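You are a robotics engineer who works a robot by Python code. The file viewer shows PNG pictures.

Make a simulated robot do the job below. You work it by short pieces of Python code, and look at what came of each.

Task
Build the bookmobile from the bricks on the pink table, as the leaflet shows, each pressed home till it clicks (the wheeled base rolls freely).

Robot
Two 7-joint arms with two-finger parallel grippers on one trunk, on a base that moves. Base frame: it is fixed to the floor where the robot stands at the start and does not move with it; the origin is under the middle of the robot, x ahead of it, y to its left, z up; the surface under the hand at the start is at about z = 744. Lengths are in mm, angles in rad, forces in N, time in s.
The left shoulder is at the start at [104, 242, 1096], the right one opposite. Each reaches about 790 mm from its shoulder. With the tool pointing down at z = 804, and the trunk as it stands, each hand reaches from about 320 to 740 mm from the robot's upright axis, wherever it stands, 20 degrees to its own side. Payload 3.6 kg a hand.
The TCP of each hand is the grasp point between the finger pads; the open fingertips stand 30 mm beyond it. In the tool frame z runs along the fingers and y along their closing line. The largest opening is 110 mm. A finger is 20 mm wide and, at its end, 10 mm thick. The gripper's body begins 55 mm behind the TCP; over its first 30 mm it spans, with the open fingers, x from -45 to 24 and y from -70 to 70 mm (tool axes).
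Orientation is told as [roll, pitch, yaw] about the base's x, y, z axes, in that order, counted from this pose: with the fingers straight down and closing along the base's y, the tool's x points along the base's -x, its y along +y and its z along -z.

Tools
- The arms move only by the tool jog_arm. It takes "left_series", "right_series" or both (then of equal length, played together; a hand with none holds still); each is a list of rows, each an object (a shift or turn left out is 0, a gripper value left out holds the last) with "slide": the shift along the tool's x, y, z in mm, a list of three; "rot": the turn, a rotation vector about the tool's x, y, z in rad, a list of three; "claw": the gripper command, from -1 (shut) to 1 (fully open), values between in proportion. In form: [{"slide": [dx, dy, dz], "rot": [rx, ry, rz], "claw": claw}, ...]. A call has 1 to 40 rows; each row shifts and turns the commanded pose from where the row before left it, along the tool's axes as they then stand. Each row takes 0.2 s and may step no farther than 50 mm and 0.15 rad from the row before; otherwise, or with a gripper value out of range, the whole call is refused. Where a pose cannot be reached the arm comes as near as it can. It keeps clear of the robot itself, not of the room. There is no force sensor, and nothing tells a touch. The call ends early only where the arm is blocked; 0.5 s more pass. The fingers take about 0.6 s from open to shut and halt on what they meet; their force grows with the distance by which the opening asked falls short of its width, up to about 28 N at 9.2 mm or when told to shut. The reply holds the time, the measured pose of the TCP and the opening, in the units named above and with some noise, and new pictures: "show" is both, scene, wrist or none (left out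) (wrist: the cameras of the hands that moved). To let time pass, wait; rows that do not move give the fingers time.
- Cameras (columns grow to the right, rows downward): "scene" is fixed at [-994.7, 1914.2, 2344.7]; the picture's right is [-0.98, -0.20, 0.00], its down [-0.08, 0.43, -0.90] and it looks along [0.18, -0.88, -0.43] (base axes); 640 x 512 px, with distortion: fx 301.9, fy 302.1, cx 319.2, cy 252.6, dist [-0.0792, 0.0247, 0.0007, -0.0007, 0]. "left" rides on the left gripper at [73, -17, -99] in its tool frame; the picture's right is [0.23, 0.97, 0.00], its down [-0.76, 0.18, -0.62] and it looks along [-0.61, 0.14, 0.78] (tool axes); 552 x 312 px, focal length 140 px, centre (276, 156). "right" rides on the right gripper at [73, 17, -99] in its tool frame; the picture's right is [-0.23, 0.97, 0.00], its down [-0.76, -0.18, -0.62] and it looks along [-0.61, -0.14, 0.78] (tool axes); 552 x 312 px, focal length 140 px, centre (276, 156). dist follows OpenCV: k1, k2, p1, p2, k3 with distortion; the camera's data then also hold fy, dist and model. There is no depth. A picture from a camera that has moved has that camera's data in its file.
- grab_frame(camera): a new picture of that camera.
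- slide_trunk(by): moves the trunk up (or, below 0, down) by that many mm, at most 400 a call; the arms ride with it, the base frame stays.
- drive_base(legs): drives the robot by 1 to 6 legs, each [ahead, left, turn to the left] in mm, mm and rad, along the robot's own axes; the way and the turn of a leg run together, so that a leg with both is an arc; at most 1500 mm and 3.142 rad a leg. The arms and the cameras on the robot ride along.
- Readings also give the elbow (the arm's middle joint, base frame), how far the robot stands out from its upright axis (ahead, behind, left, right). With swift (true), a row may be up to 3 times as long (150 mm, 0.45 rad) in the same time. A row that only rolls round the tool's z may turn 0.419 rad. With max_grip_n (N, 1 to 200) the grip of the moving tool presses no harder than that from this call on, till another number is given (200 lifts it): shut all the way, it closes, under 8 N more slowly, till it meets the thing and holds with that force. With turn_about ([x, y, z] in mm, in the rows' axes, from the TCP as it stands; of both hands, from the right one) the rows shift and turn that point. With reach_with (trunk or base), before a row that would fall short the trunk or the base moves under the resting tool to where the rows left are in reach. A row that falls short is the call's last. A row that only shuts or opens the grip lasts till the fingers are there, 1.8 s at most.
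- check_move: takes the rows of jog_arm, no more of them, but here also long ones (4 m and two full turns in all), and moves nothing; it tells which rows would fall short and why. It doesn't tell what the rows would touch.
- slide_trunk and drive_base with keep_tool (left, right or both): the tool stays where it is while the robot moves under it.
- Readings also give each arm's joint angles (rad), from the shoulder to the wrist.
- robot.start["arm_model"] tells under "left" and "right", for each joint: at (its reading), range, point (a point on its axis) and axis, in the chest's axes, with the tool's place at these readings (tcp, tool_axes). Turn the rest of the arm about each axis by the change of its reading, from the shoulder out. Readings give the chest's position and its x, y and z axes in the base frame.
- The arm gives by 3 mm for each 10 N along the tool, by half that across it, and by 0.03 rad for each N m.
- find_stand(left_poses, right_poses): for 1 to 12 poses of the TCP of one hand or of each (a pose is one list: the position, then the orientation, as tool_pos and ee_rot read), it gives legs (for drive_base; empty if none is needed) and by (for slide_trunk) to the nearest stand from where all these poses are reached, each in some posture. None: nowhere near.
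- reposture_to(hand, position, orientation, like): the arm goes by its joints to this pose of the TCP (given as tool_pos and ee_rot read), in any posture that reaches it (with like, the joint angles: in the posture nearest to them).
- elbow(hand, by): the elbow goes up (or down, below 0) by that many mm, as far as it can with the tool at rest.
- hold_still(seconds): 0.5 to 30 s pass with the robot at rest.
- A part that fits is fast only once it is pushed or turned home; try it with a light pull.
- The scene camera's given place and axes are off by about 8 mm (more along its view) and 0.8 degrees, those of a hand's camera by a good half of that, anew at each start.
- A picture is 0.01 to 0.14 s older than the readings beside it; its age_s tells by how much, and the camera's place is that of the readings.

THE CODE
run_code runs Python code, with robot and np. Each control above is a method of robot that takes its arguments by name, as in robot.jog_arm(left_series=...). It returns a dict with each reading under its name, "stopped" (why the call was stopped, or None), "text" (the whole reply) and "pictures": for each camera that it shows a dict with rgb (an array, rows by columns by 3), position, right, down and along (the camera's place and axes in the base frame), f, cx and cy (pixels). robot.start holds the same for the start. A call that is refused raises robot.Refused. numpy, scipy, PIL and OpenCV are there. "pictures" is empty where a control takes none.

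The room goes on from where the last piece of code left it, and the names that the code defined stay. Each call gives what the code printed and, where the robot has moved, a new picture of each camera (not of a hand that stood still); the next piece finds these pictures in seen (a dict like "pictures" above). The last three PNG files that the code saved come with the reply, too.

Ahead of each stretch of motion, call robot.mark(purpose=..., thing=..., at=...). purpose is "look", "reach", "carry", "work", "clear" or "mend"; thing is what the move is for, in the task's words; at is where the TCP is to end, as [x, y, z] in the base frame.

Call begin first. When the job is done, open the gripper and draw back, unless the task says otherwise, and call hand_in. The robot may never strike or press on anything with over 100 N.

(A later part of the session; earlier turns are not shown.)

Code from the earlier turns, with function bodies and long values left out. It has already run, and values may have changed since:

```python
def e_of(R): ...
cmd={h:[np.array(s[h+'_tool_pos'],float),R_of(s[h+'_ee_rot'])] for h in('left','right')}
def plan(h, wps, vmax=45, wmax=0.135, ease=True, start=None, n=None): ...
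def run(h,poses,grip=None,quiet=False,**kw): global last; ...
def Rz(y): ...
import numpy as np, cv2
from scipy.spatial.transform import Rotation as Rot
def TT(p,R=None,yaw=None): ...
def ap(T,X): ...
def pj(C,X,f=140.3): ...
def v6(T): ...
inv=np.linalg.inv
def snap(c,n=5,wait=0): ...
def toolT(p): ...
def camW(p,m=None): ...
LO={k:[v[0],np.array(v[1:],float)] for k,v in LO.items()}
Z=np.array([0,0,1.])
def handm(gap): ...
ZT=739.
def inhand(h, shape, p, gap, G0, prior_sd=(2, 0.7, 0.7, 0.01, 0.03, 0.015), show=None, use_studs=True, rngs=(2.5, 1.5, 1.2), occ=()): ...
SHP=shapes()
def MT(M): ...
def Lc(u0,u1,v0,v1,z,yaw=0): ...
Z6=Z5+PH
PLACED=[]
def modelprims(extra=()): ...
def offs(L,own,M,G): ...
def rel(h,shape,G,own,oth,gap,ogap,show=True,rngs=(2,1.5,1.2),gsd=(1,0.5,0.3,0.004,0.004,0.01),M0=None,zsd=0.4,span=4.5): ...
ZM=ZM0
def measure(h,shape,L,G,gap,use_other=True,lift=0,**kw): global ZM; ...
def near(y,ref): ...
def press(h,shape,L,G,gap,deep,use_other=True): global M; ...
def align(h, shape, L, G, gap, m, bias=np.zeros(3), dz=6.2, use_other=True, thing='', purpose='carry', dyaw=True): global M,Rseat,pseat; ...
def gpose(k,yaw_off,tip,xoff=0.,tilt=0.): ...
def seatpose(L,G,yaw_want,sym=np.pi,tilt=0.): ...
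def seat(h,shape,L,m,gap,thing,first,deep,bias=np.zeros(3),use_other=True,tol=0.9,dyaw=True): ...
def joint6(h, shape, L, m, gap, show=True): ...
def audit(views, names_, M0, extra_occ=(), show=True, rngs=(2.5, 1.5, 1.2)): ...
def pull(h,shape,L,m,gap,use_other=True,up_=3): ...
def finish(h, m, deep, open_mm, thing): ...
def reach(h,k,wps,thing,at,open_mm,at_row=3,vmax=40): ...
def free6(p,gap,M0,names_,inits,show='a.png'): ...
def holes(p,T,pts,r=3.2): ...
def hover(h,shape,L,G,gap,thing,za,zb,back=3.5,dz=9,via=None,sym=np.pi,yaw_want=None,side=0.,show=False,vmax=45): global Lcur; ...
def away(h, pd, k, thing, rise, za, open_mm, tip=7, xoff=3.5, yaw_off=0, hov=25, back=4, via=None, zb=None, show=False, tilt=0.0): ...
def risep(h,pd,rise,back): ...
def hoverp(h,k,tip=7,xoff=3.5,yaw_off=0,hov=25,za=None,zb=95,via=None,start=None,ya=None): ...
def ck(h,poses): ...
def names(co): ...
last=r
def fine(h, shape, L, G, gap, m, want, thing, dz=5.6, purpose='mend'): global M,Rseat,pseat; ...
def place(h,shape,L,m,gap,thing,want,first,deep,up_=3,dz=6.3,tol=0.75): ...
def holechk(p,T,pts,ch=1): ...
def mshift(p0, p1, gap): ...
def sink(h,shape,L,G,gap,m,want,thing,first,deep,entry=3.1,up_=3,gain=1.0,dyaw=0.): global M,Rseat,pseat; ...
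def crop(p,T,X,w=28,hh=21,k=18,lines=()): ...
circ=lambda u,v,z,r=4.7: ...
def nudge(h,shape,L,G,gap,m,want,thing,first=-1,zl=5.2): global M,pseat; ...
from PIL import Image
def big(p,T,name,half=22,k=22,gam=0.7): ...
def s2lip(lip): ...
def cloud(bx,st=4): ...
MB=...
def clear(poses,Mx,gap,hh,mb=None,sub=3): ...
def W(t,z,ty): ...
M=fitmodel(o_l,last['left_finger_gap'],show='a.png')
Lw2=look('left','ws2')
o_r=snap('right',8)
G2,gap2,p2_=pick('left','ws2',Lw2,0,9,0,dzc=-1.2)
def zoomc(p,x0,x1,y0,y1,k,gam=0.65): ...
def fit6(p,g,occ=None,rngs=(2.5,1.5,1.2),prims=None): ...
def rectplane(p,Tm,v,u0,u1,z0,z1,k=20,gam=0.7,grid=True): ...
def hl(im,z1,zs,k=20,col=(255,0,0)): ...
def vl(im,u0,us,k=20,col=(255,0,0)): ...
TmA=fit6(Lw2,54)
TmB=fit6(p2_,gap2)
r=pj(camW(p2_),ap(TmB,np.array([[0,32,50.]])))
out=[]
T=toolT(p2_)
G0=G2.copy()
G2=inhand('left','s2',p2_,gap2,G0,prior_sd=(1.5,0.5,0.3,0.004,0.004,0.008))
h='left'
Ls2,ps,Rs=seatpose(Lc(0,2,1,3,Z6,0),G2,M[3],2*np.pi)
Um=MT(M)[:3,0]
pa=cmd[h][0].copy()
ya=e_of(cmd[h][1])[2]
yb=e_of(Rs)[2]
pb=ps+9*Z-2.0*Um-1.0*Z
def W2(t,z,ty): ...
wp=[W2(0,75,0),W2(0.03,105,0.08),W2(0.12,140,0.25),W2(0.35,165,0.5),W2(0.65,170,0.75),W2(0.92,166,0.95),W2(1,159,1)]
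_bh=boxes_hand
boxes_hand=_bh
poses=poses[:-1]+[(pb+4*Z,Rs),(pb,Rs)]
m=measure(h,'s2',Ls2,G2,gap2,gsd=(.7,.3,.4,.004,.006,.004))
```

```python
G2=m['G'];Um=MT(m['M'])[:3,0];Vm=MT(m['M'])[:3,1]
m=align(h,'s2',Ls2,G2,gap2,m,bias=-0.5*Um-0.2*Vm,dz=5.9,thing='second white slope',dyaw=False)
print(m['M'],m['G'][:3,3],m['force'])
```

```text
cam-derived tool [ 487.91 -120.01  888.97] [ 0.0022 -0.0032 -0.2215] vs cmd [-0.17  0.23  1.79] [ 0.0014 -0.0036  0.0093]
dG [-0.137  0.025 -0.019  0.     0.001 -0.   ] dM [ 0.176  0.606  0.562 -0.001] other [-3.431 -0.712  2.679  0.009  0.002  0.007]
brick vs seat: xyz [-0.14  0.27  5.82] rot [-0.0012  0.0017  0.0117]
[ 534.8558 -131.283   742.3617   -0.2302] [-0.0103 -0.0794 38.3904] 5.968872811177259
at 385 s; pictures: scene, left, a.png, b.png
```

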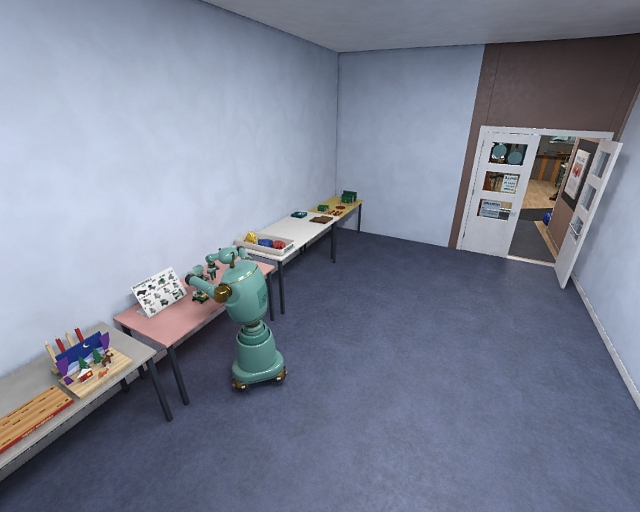

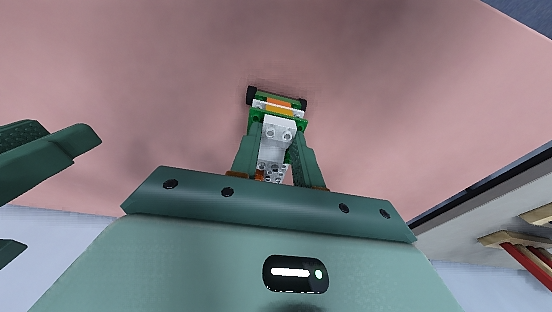

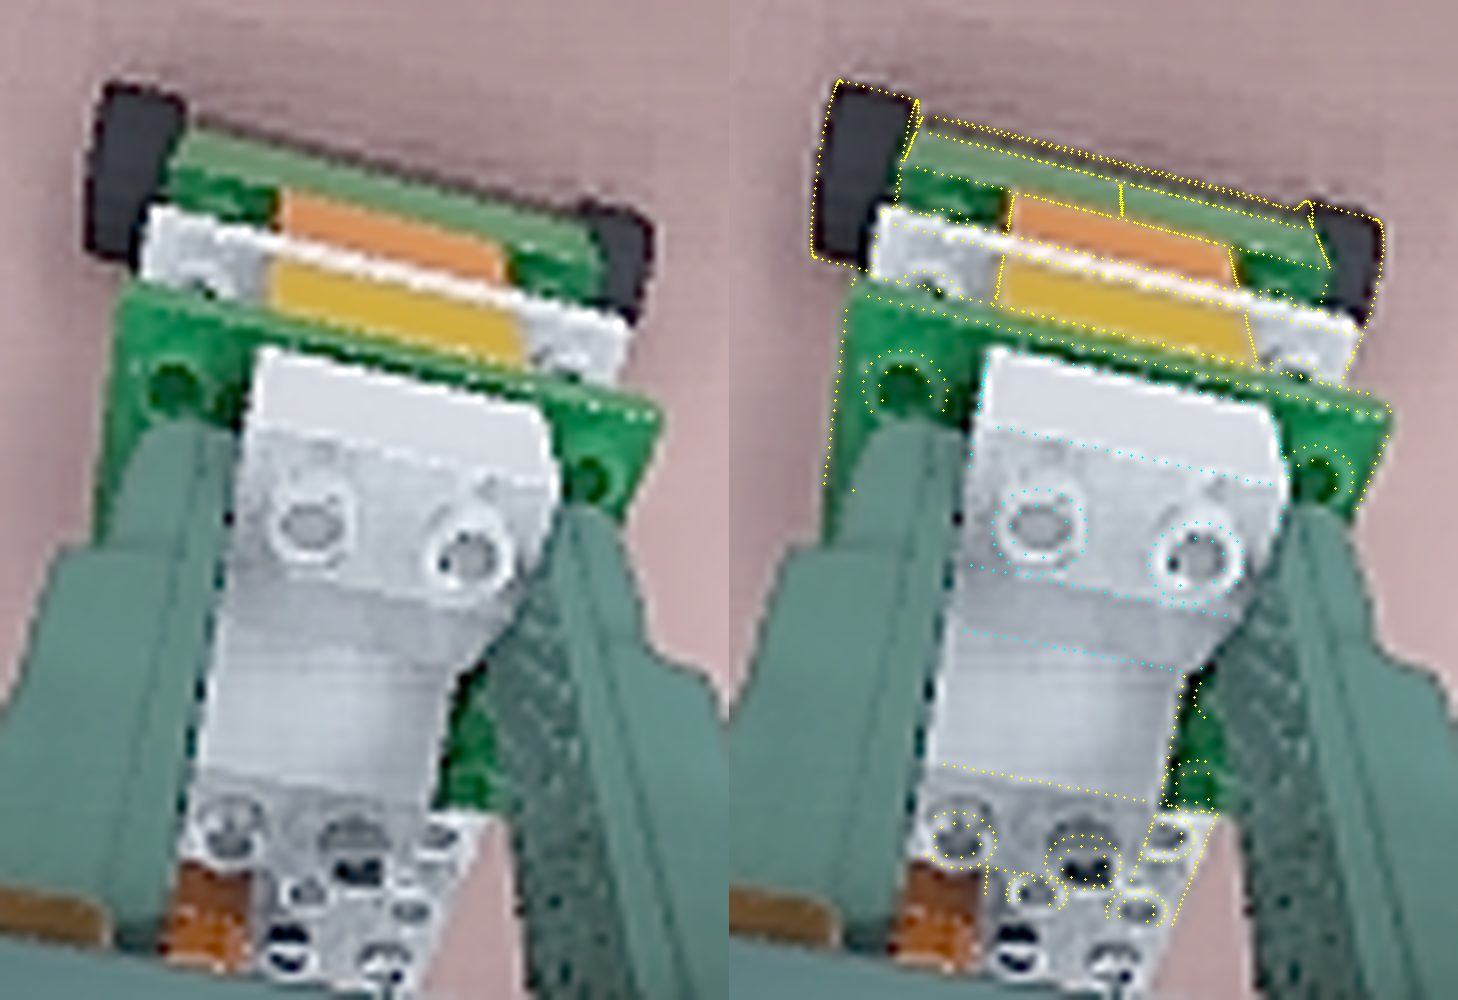

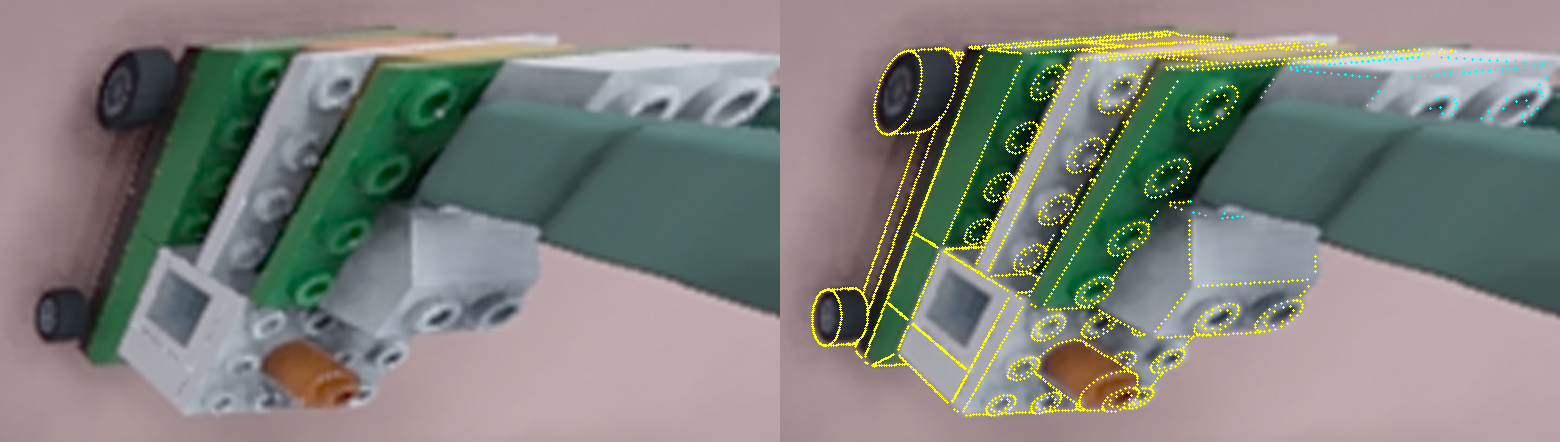

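```python
M1,Gt=rel(h,'s2',G2,m['own'],m['oth'],gap2,last['right_finger_gap'],gsd=(.5,.3,.4,.004,.004,.005),M0=m['M'],rngs=(4,3,2,1.5,1.2));v_=offs(Ls2,m['own'],M1,Gt)
```

```text
dG [ 0.272 -0.028 -0.22  -0.     0.001 -0.002] dM [ 0.119 -0.102  0.502 -0.002] other [-2.982 -0.694  2.406  0.01   0.007  0.007]
brick vs seat: xyz [-0.7   0.19  6.08] rot [-0.0009  0.0023  0.0152]
at 385 s; pictures: a.png, b.png
```

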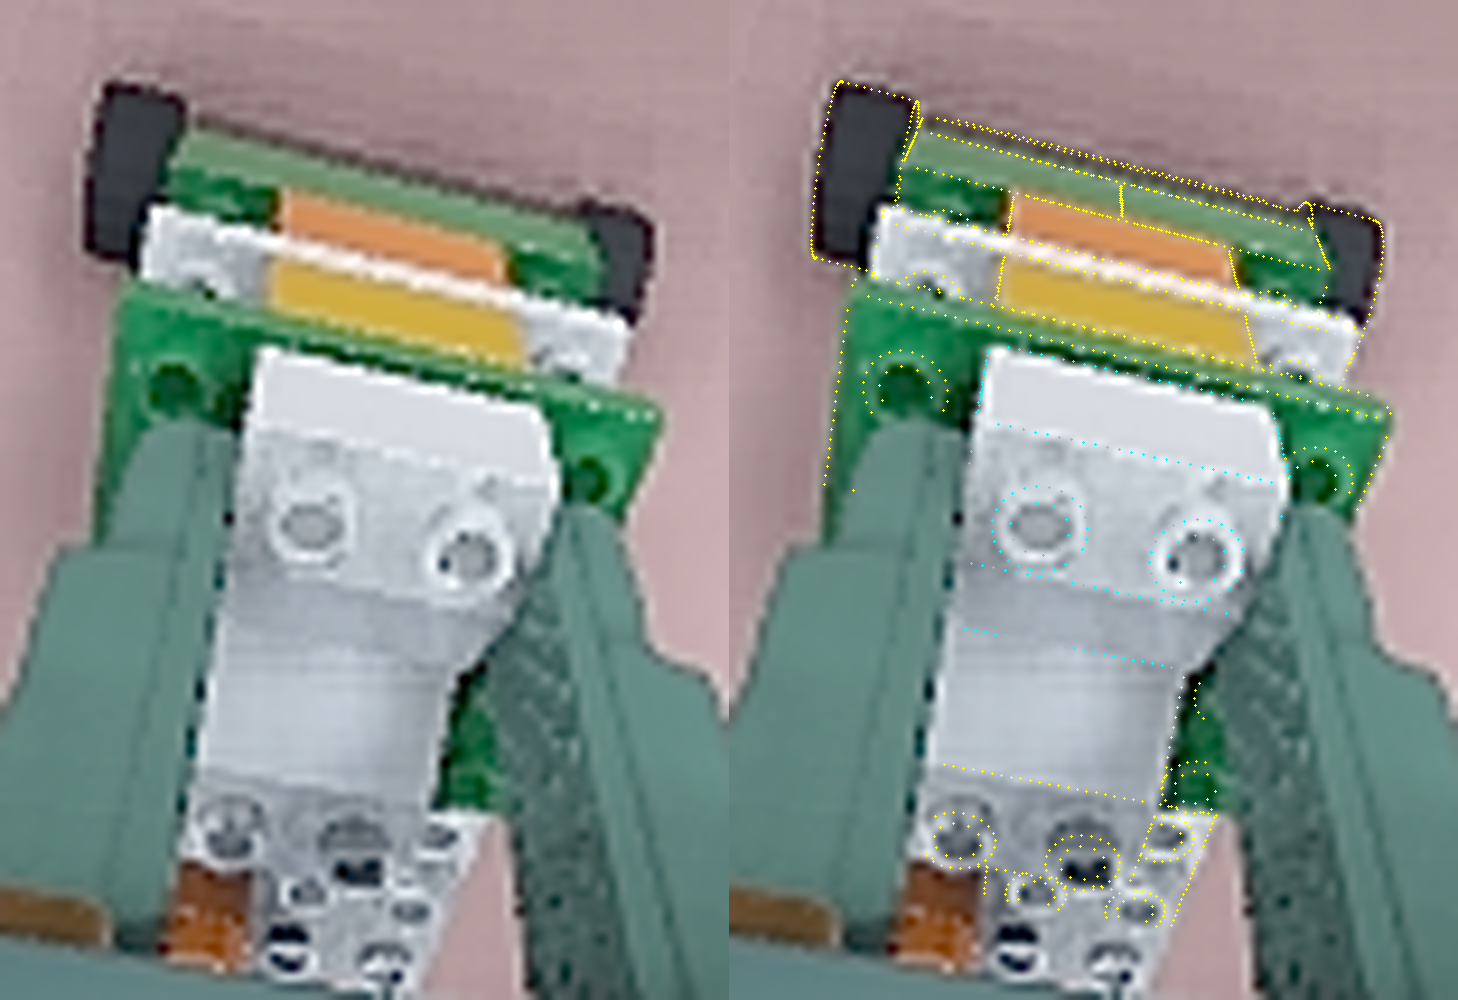

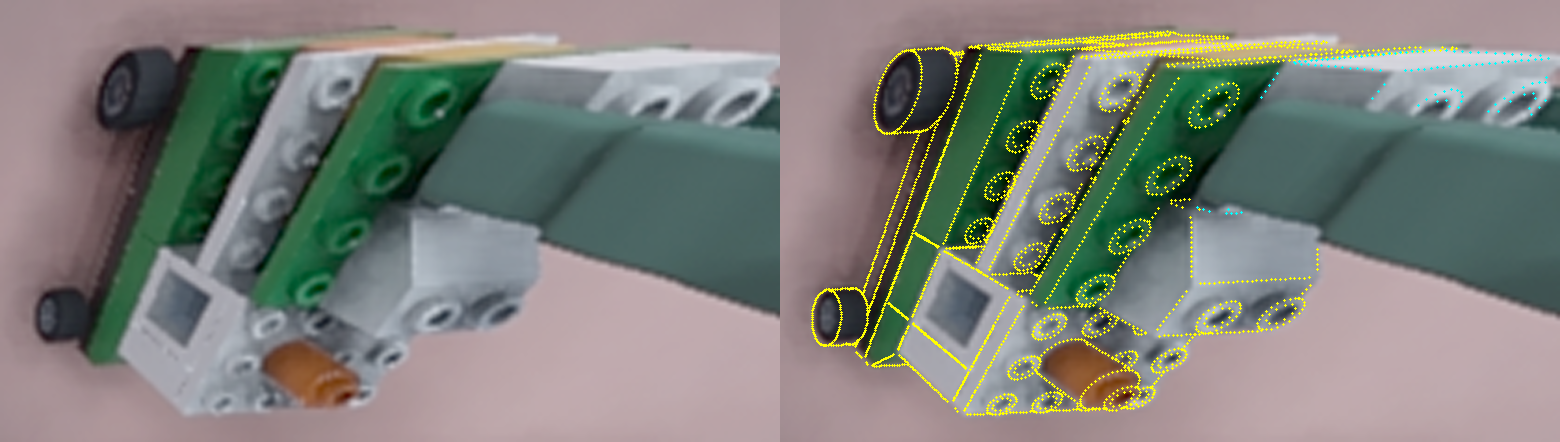

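```python
a_=zoomc(o_r,350,552,10,165,4);b_=zoomc(m['oth'],350,552,10,165,4)
Image.fromarray(np.hstack([a_,b_])).save('a.png')
print(o_r['position'].round(2),m['oth']['position'].round(2),o_r['along'].round(4),m['oth']['along'].round(4),o_r['right'].round(4),m['oth']['right'].round(4))
oc=[(handm(gap2),toolT(m['own'])),(SHP['s2'],toolT(m['own'])@G2)]
Ta=fit6(o_r,32,occ=[(handm(32),toolT(o_r))]);Tb=fit6(m['oth'],32,occ=oc,rngs=(4,3,2,1.5,1.2))
print(v6(Ta).round(3),v6(Tb).round(3),v6(inv(Ta)@Tb).round(3))
To=fit6(m['own'],gap2,occ=oc);print(v6(To).round(3))
print('brick vs seat, right view model',v6(inv(Tb@Ls2)@toolT(m['own'])@G2).round(3),'own',v6(inv(To@Ls2)@toolT(m['own'])@G2).round(3))
Mo=m['M'].copy();M=m['M'].copy();x=joint6(h,'s2',Ls2@TT([0,0,6.0]),m,gap2,show=False)
```

```text
[ 409.2 -291.4 1000.4] [ 409.2 -291.5 1000.3] [ 0.5948 -0.1888 -0.7814] [ 0.5947 -0.1887 -0.7815] [0.3052 0.9523 0.0023] [0.3052 0.9523 0.0023]
[ 536.514 -131.217  740.159   -0.01     0.003   -0.229] [ 539.592 -131.32   738.696   -0.019   -0.014   -0.247] [ 3.022  0.614 -1.452 -0.007 -0.018 -0.018]
[ 533.903 -131.131  742.591   -0.001    0.011   -0.227]
brick vs seat, right view model [-3.046 -3.586 10.27   0.016  0.017  0.028] own [-0.477  0.242  5.057  0.001 -0.01   0.008]
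model [-0.35  -0.078  0.133 -0.003  0.009  0.002] joint [-0.24   0.02  -0.957 -0.011 -0.003  0.   ] other [-3.835 -0.832  3.262  0.016  0.019  0.015]
at 385 s; pictures: a.png
```

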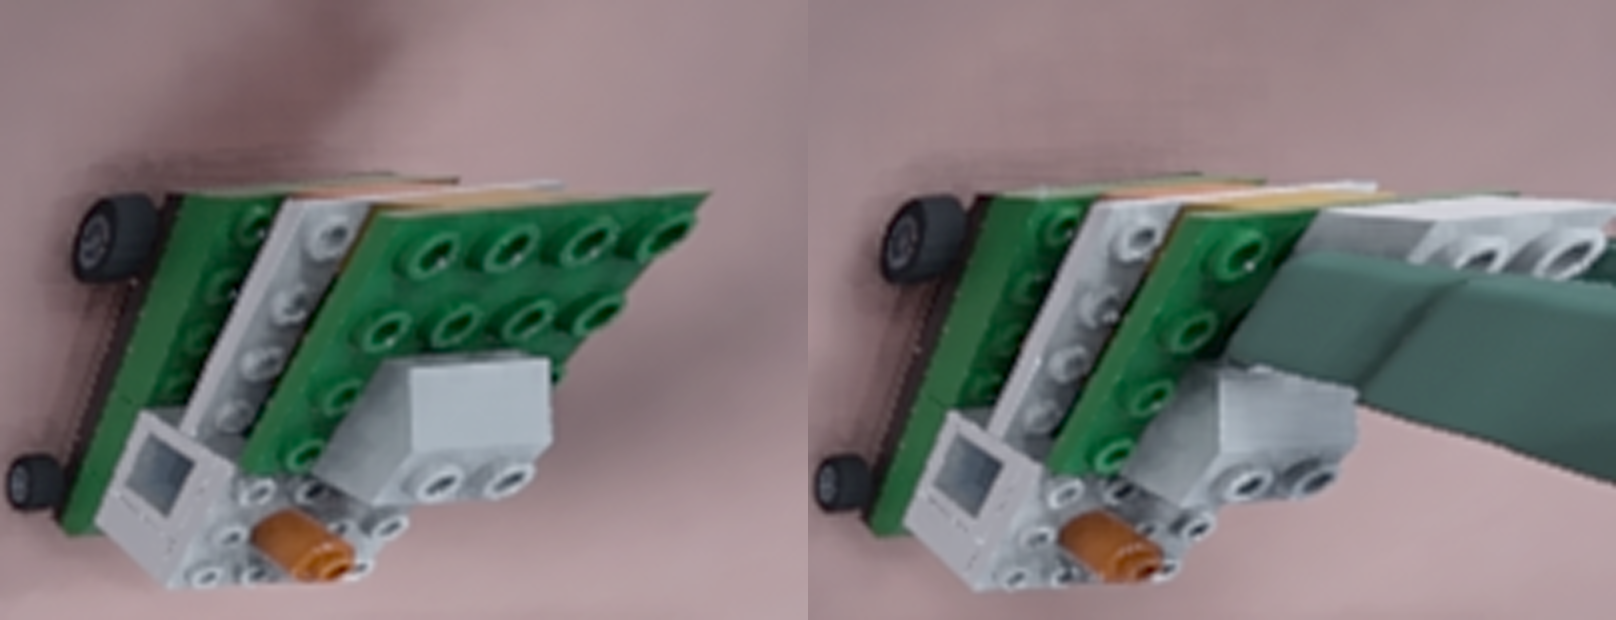

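```python
Um=MT(M)[:3,0];Vm=MT(M)[:3,1]
p0=cmd[h][0].copy();zs0=p0[2]-5.7
Rseat=Rot.from_euler('z',-0.007).as_matrix()@cmd[h][1]
def P_(du,dv,z): return np.r_[(p0+du*Um+dv*Vm)[:2],zs0+z]
pseat=P_(1.4,-0.2,0)
robot.mark(purpose='work',thing='second white slope',at=pseat.tolist())
run(h,[(P_(0.6,-0.2,5.7),Rseat),(P_(0.9,-0.2,5.3),Rseat),(P_(1.15,-0.2,4.5),Rseat),(P_(1.35,-0.2,3.4),Rseat),(P_(1.4,-0.2,1.8),Rseat)],quiet=True)
m=measure(h,'s2',Ls2,G2,gap2,False,gsd=(.3,.2,.4,.004,.004,.004),rngs=(3,2,1.5,1.2));print(m['force'],m['M'])
ob=snap('right',8);Image.fromarray(zoomc(ob,350,552,10,165,7)).save('b.png')
```

```text
cam-derived tool [ 490.62 -120.41  886.14] [ 0.0038 -0.0051 -0.2297] vs cmd [1.22 0.34 2.85] [ 0.0025 -0.0058  0.0081]
dG [-0.074  0.003 -0.043  0.     0.001  0.   ] dM [ 2.296 -0.173  0.507 -0.   ] other 
brick vs seat: xyz [0.32 0.17 3.06] rot [0.0004 0.0002 0.0034]
9.505587678585243 [ 537.1516 -131.4559  742.3068   -0.2304]
at 386 s; pictures: scene, a.png, b.png
```

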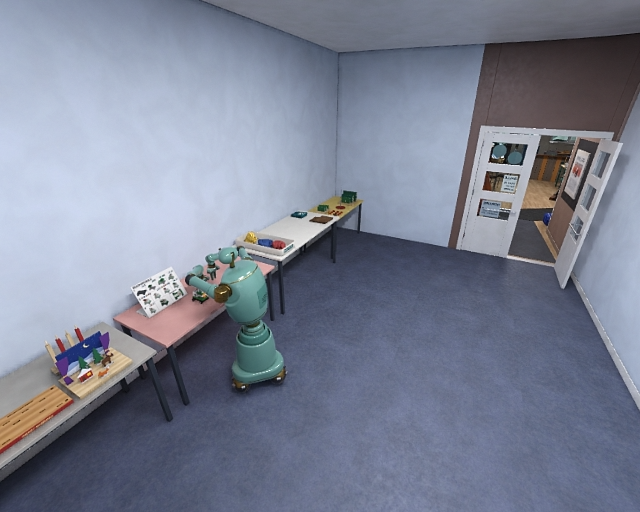

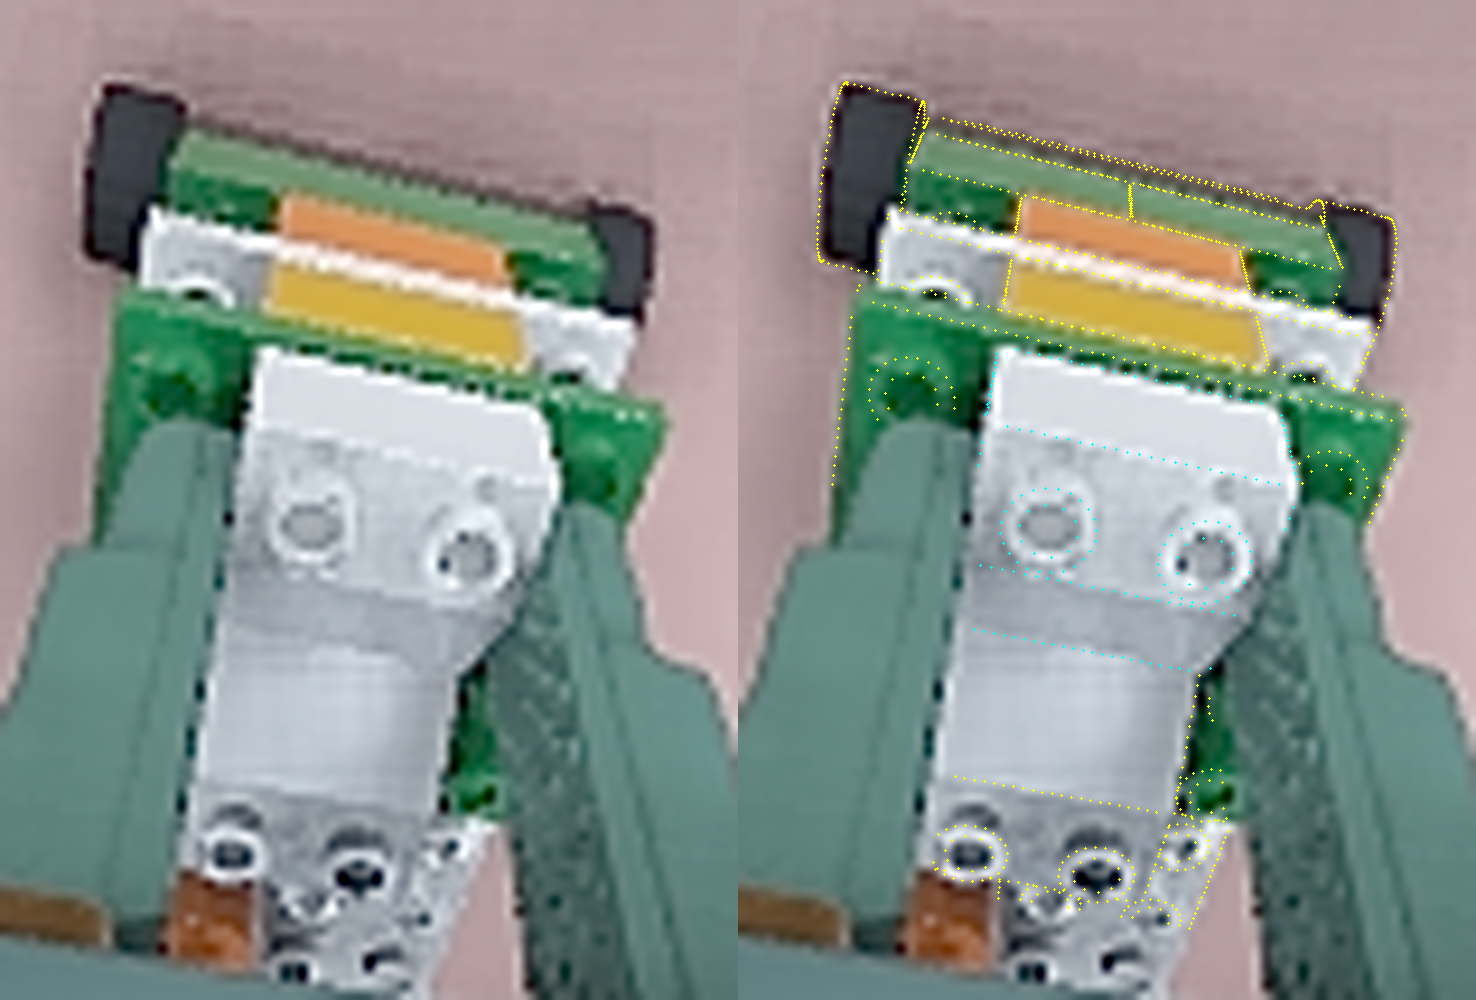

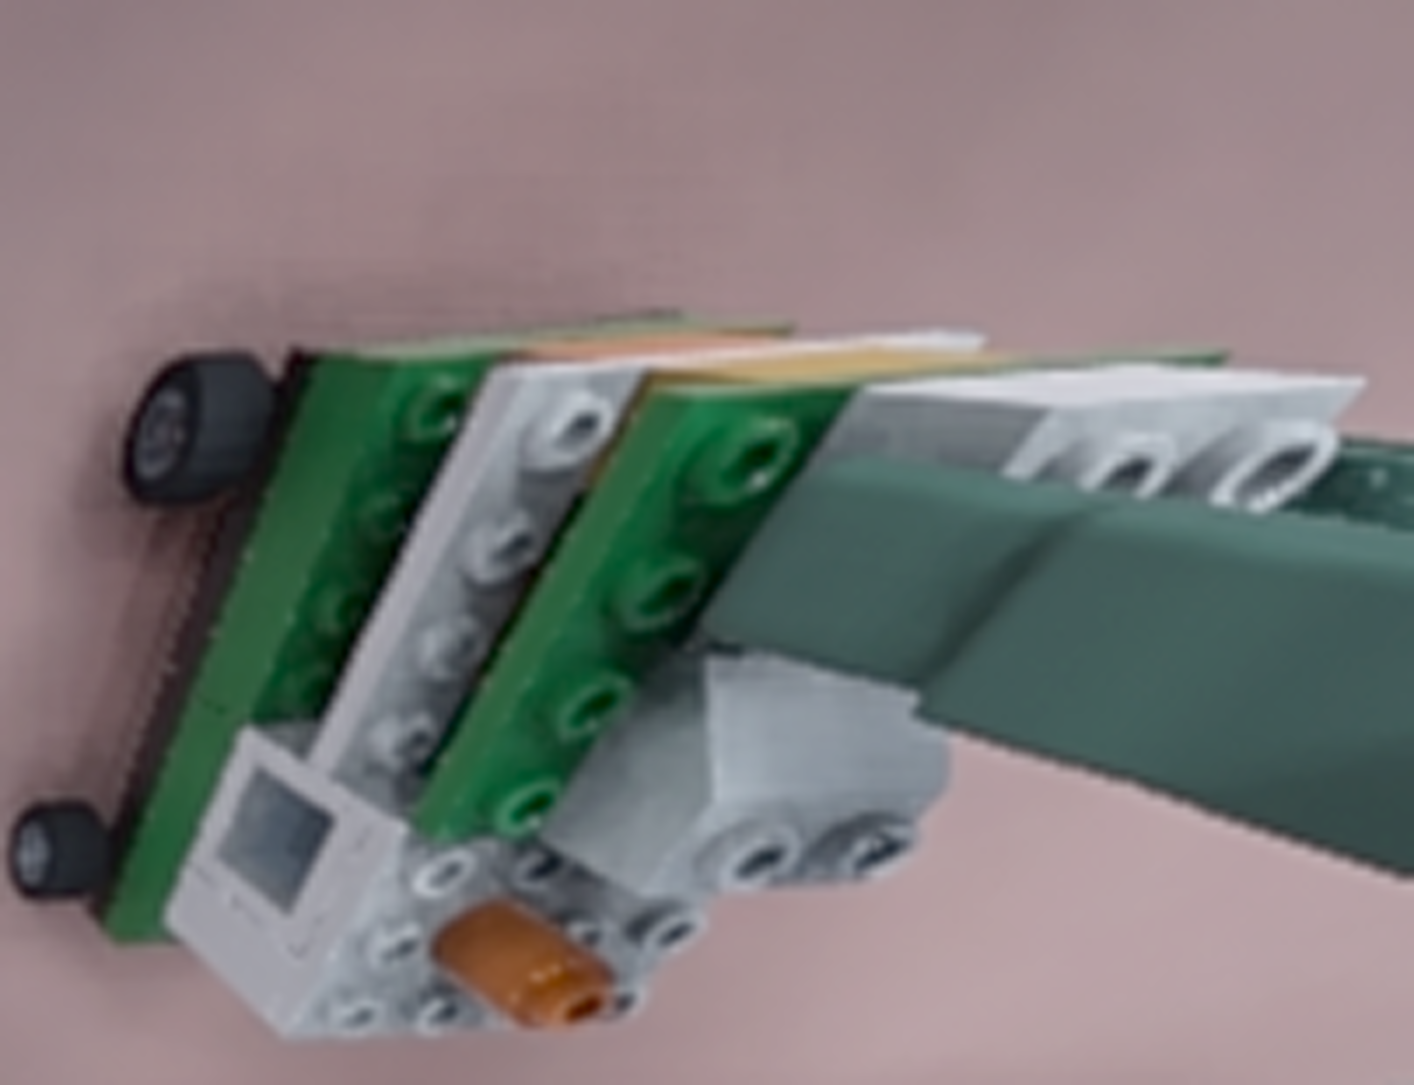

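```python
M=m['M'].copy()
robot.mark(purpose='work',thing='second white slope',at=pseat.tolist())
m=press(h,'s2',Ls2,G2,gap2,-10,use_other=False);mp=m
ob1=snap('right',8)
if m['v'][2]<0.9:
    m2,ok=pull(h,'s2',Ls2,m,gap2,use_other=False,up_=2.3);print(ok)
ob2=snap('right',8)
Image.fromarray(np.hstack([zoomc(ob1,350,552,30,165,4),zoomc(ob2,350,552,30,165,4)])).save('b.png')
```

```text
cam-derived tool [ 489.46 -120.89  883.51] [ 0.0019 -0.0079 -0.2302] vs cmd [ 0.05 -0.14 12.03] [ 0.0001 -0.0081  0.0076]
dG [ 0.084 -0.062 -0.668 -0.     0.    -0.   ] dM [-0.483 -0.424  0.676  0.002] other 
brick vs seat: xyz [-0.38 -0.06  0.89] rot [-0.001  -0.0036  0.0006]
force 40.1
 cam-derived tool [ 489.79 -120.66  884.65] [ 0.0014 -0.0031 -0.2318] vs cmd [0.38 0.09 0.87] [ 0.0006 -0.0034  0.0059]
dG [ 0.064 -0.061 -0.641 -0.    -0.     0.   ] dM [-0.504  0.133  1.303 -0.002] other 
brick vs seat: xyz [ 0.25  0.13 -0.23] rot [-0.0014  0.001   0.0005]
model [ 0.004 -0.049 -0.554 -0.003  0.005 -0.001] joint [-0.018 -0.006  0.082  0.003 -0.004 -0.   ] other [0. 0. 0. 0. 0. 0.]
pull: hand rose by 1.14 model by 2.24 holds
True
at 388 s; pictures: scene, a.png, b.png
```

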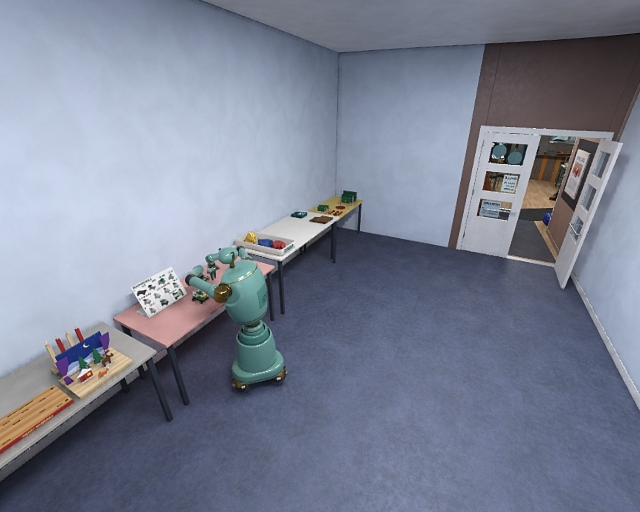

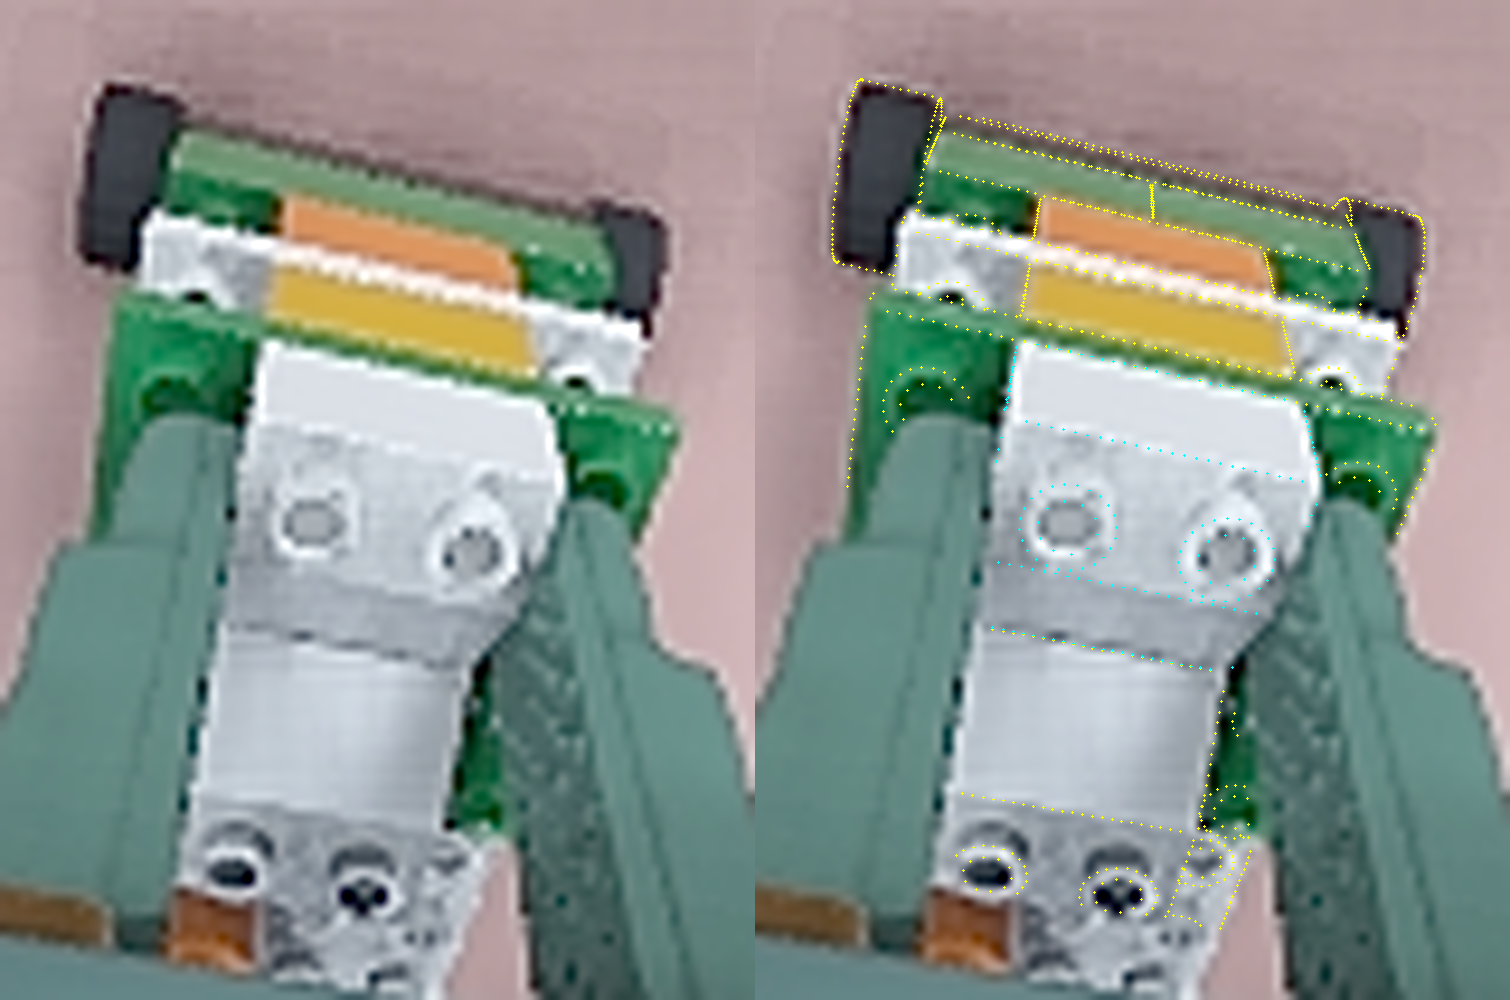

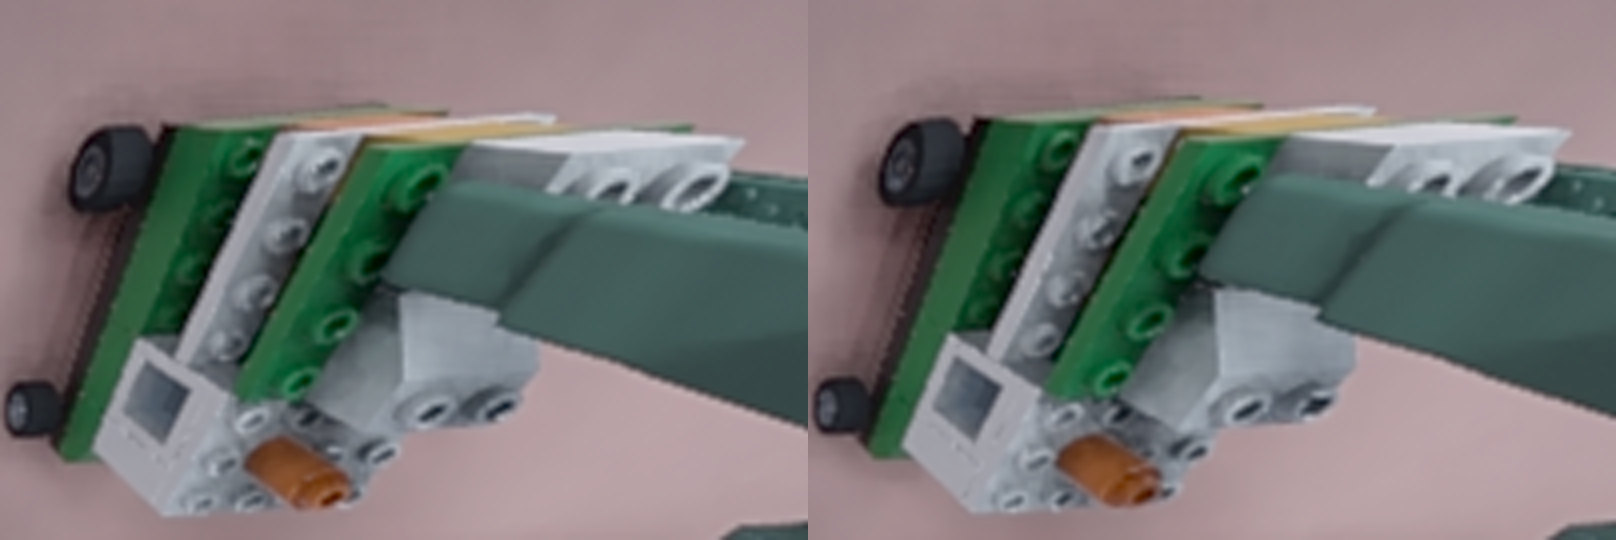

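```python
robot.mark(purpose='work',thing='second white slope',at=pseat.tolist())
run(h,[(pseat+z*Z,Rseat) for z in(0,-3.5,-7,-10,-10.5)],quiet=True)
pd=pseat+0.8*Z
robot.mark(purpose='clear',thing='second white slope',at=pd.tolist())
run(h,[(pseat-5*Z,Rseat),(pd,Rseat),(pd,Rseat),(pd,Rseat)],{2:54},quiet=True)
PLACED.append(('WS2','s2',Ls2));MP=modelprims();LO.pop('ws2',None);M=mp['M'].copy();M[2]=ZM
f0=snap('left',8)
Um=MT(M)[:3,0];Vm=MT(M)[:3,1]
rise=[(pd+z*Z,Rseat) for z in(4,16,30)]
pe=np.r_[M[:2],ZT]-10*Um+180*Vm+175*Z;Re=Rz(M[3]-0.2)
trav=plan(h,[(rise[-1][0]+10*Z+22*Vm,Rz(M[3]-0.03)),(pe+5*Z-30*Vm,Re),(pe,Re)],42,0.135,start=rise[-1])
MB2=MB+[(-64,-48,-16,16,102,126.2),(-48,-32,-16,16,102,121)]
print(clear([(pd,Rseat)]+rise+trav,M,54,'left',mb=MB2));assert ck(h,rise+trav)
robot.mark(purpose='clear',thing='bookmobile',at=pe.tolist())
run(h,rise+trav,{5:110})
fl_=snap('left',10,0.8);fr_=snap('right',10)
Image.fromarray(zoomc(fl_,10,230,10,190,7)).save('a.png')
Image.fromarray(zoomc(fr_,345,552,20,175,7)).save('b.png')
Image.fromarray(zoomc(f0,220,340,75,195,9)).save('c.png')
```

```text
[2.3, 9.0, 11.0, 15.2, 19.7, 23.6, 51.4, 80.0, 104.6]
left [568.9, 47.9, 918.7] [-0.003, -0.006, -0.422] gap 109.8 err [1.3 2.2 1.6] [-0.005 -0.004  0.006]
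at 393 s; pictures: scene, left, a.png, b.png, c.png
```

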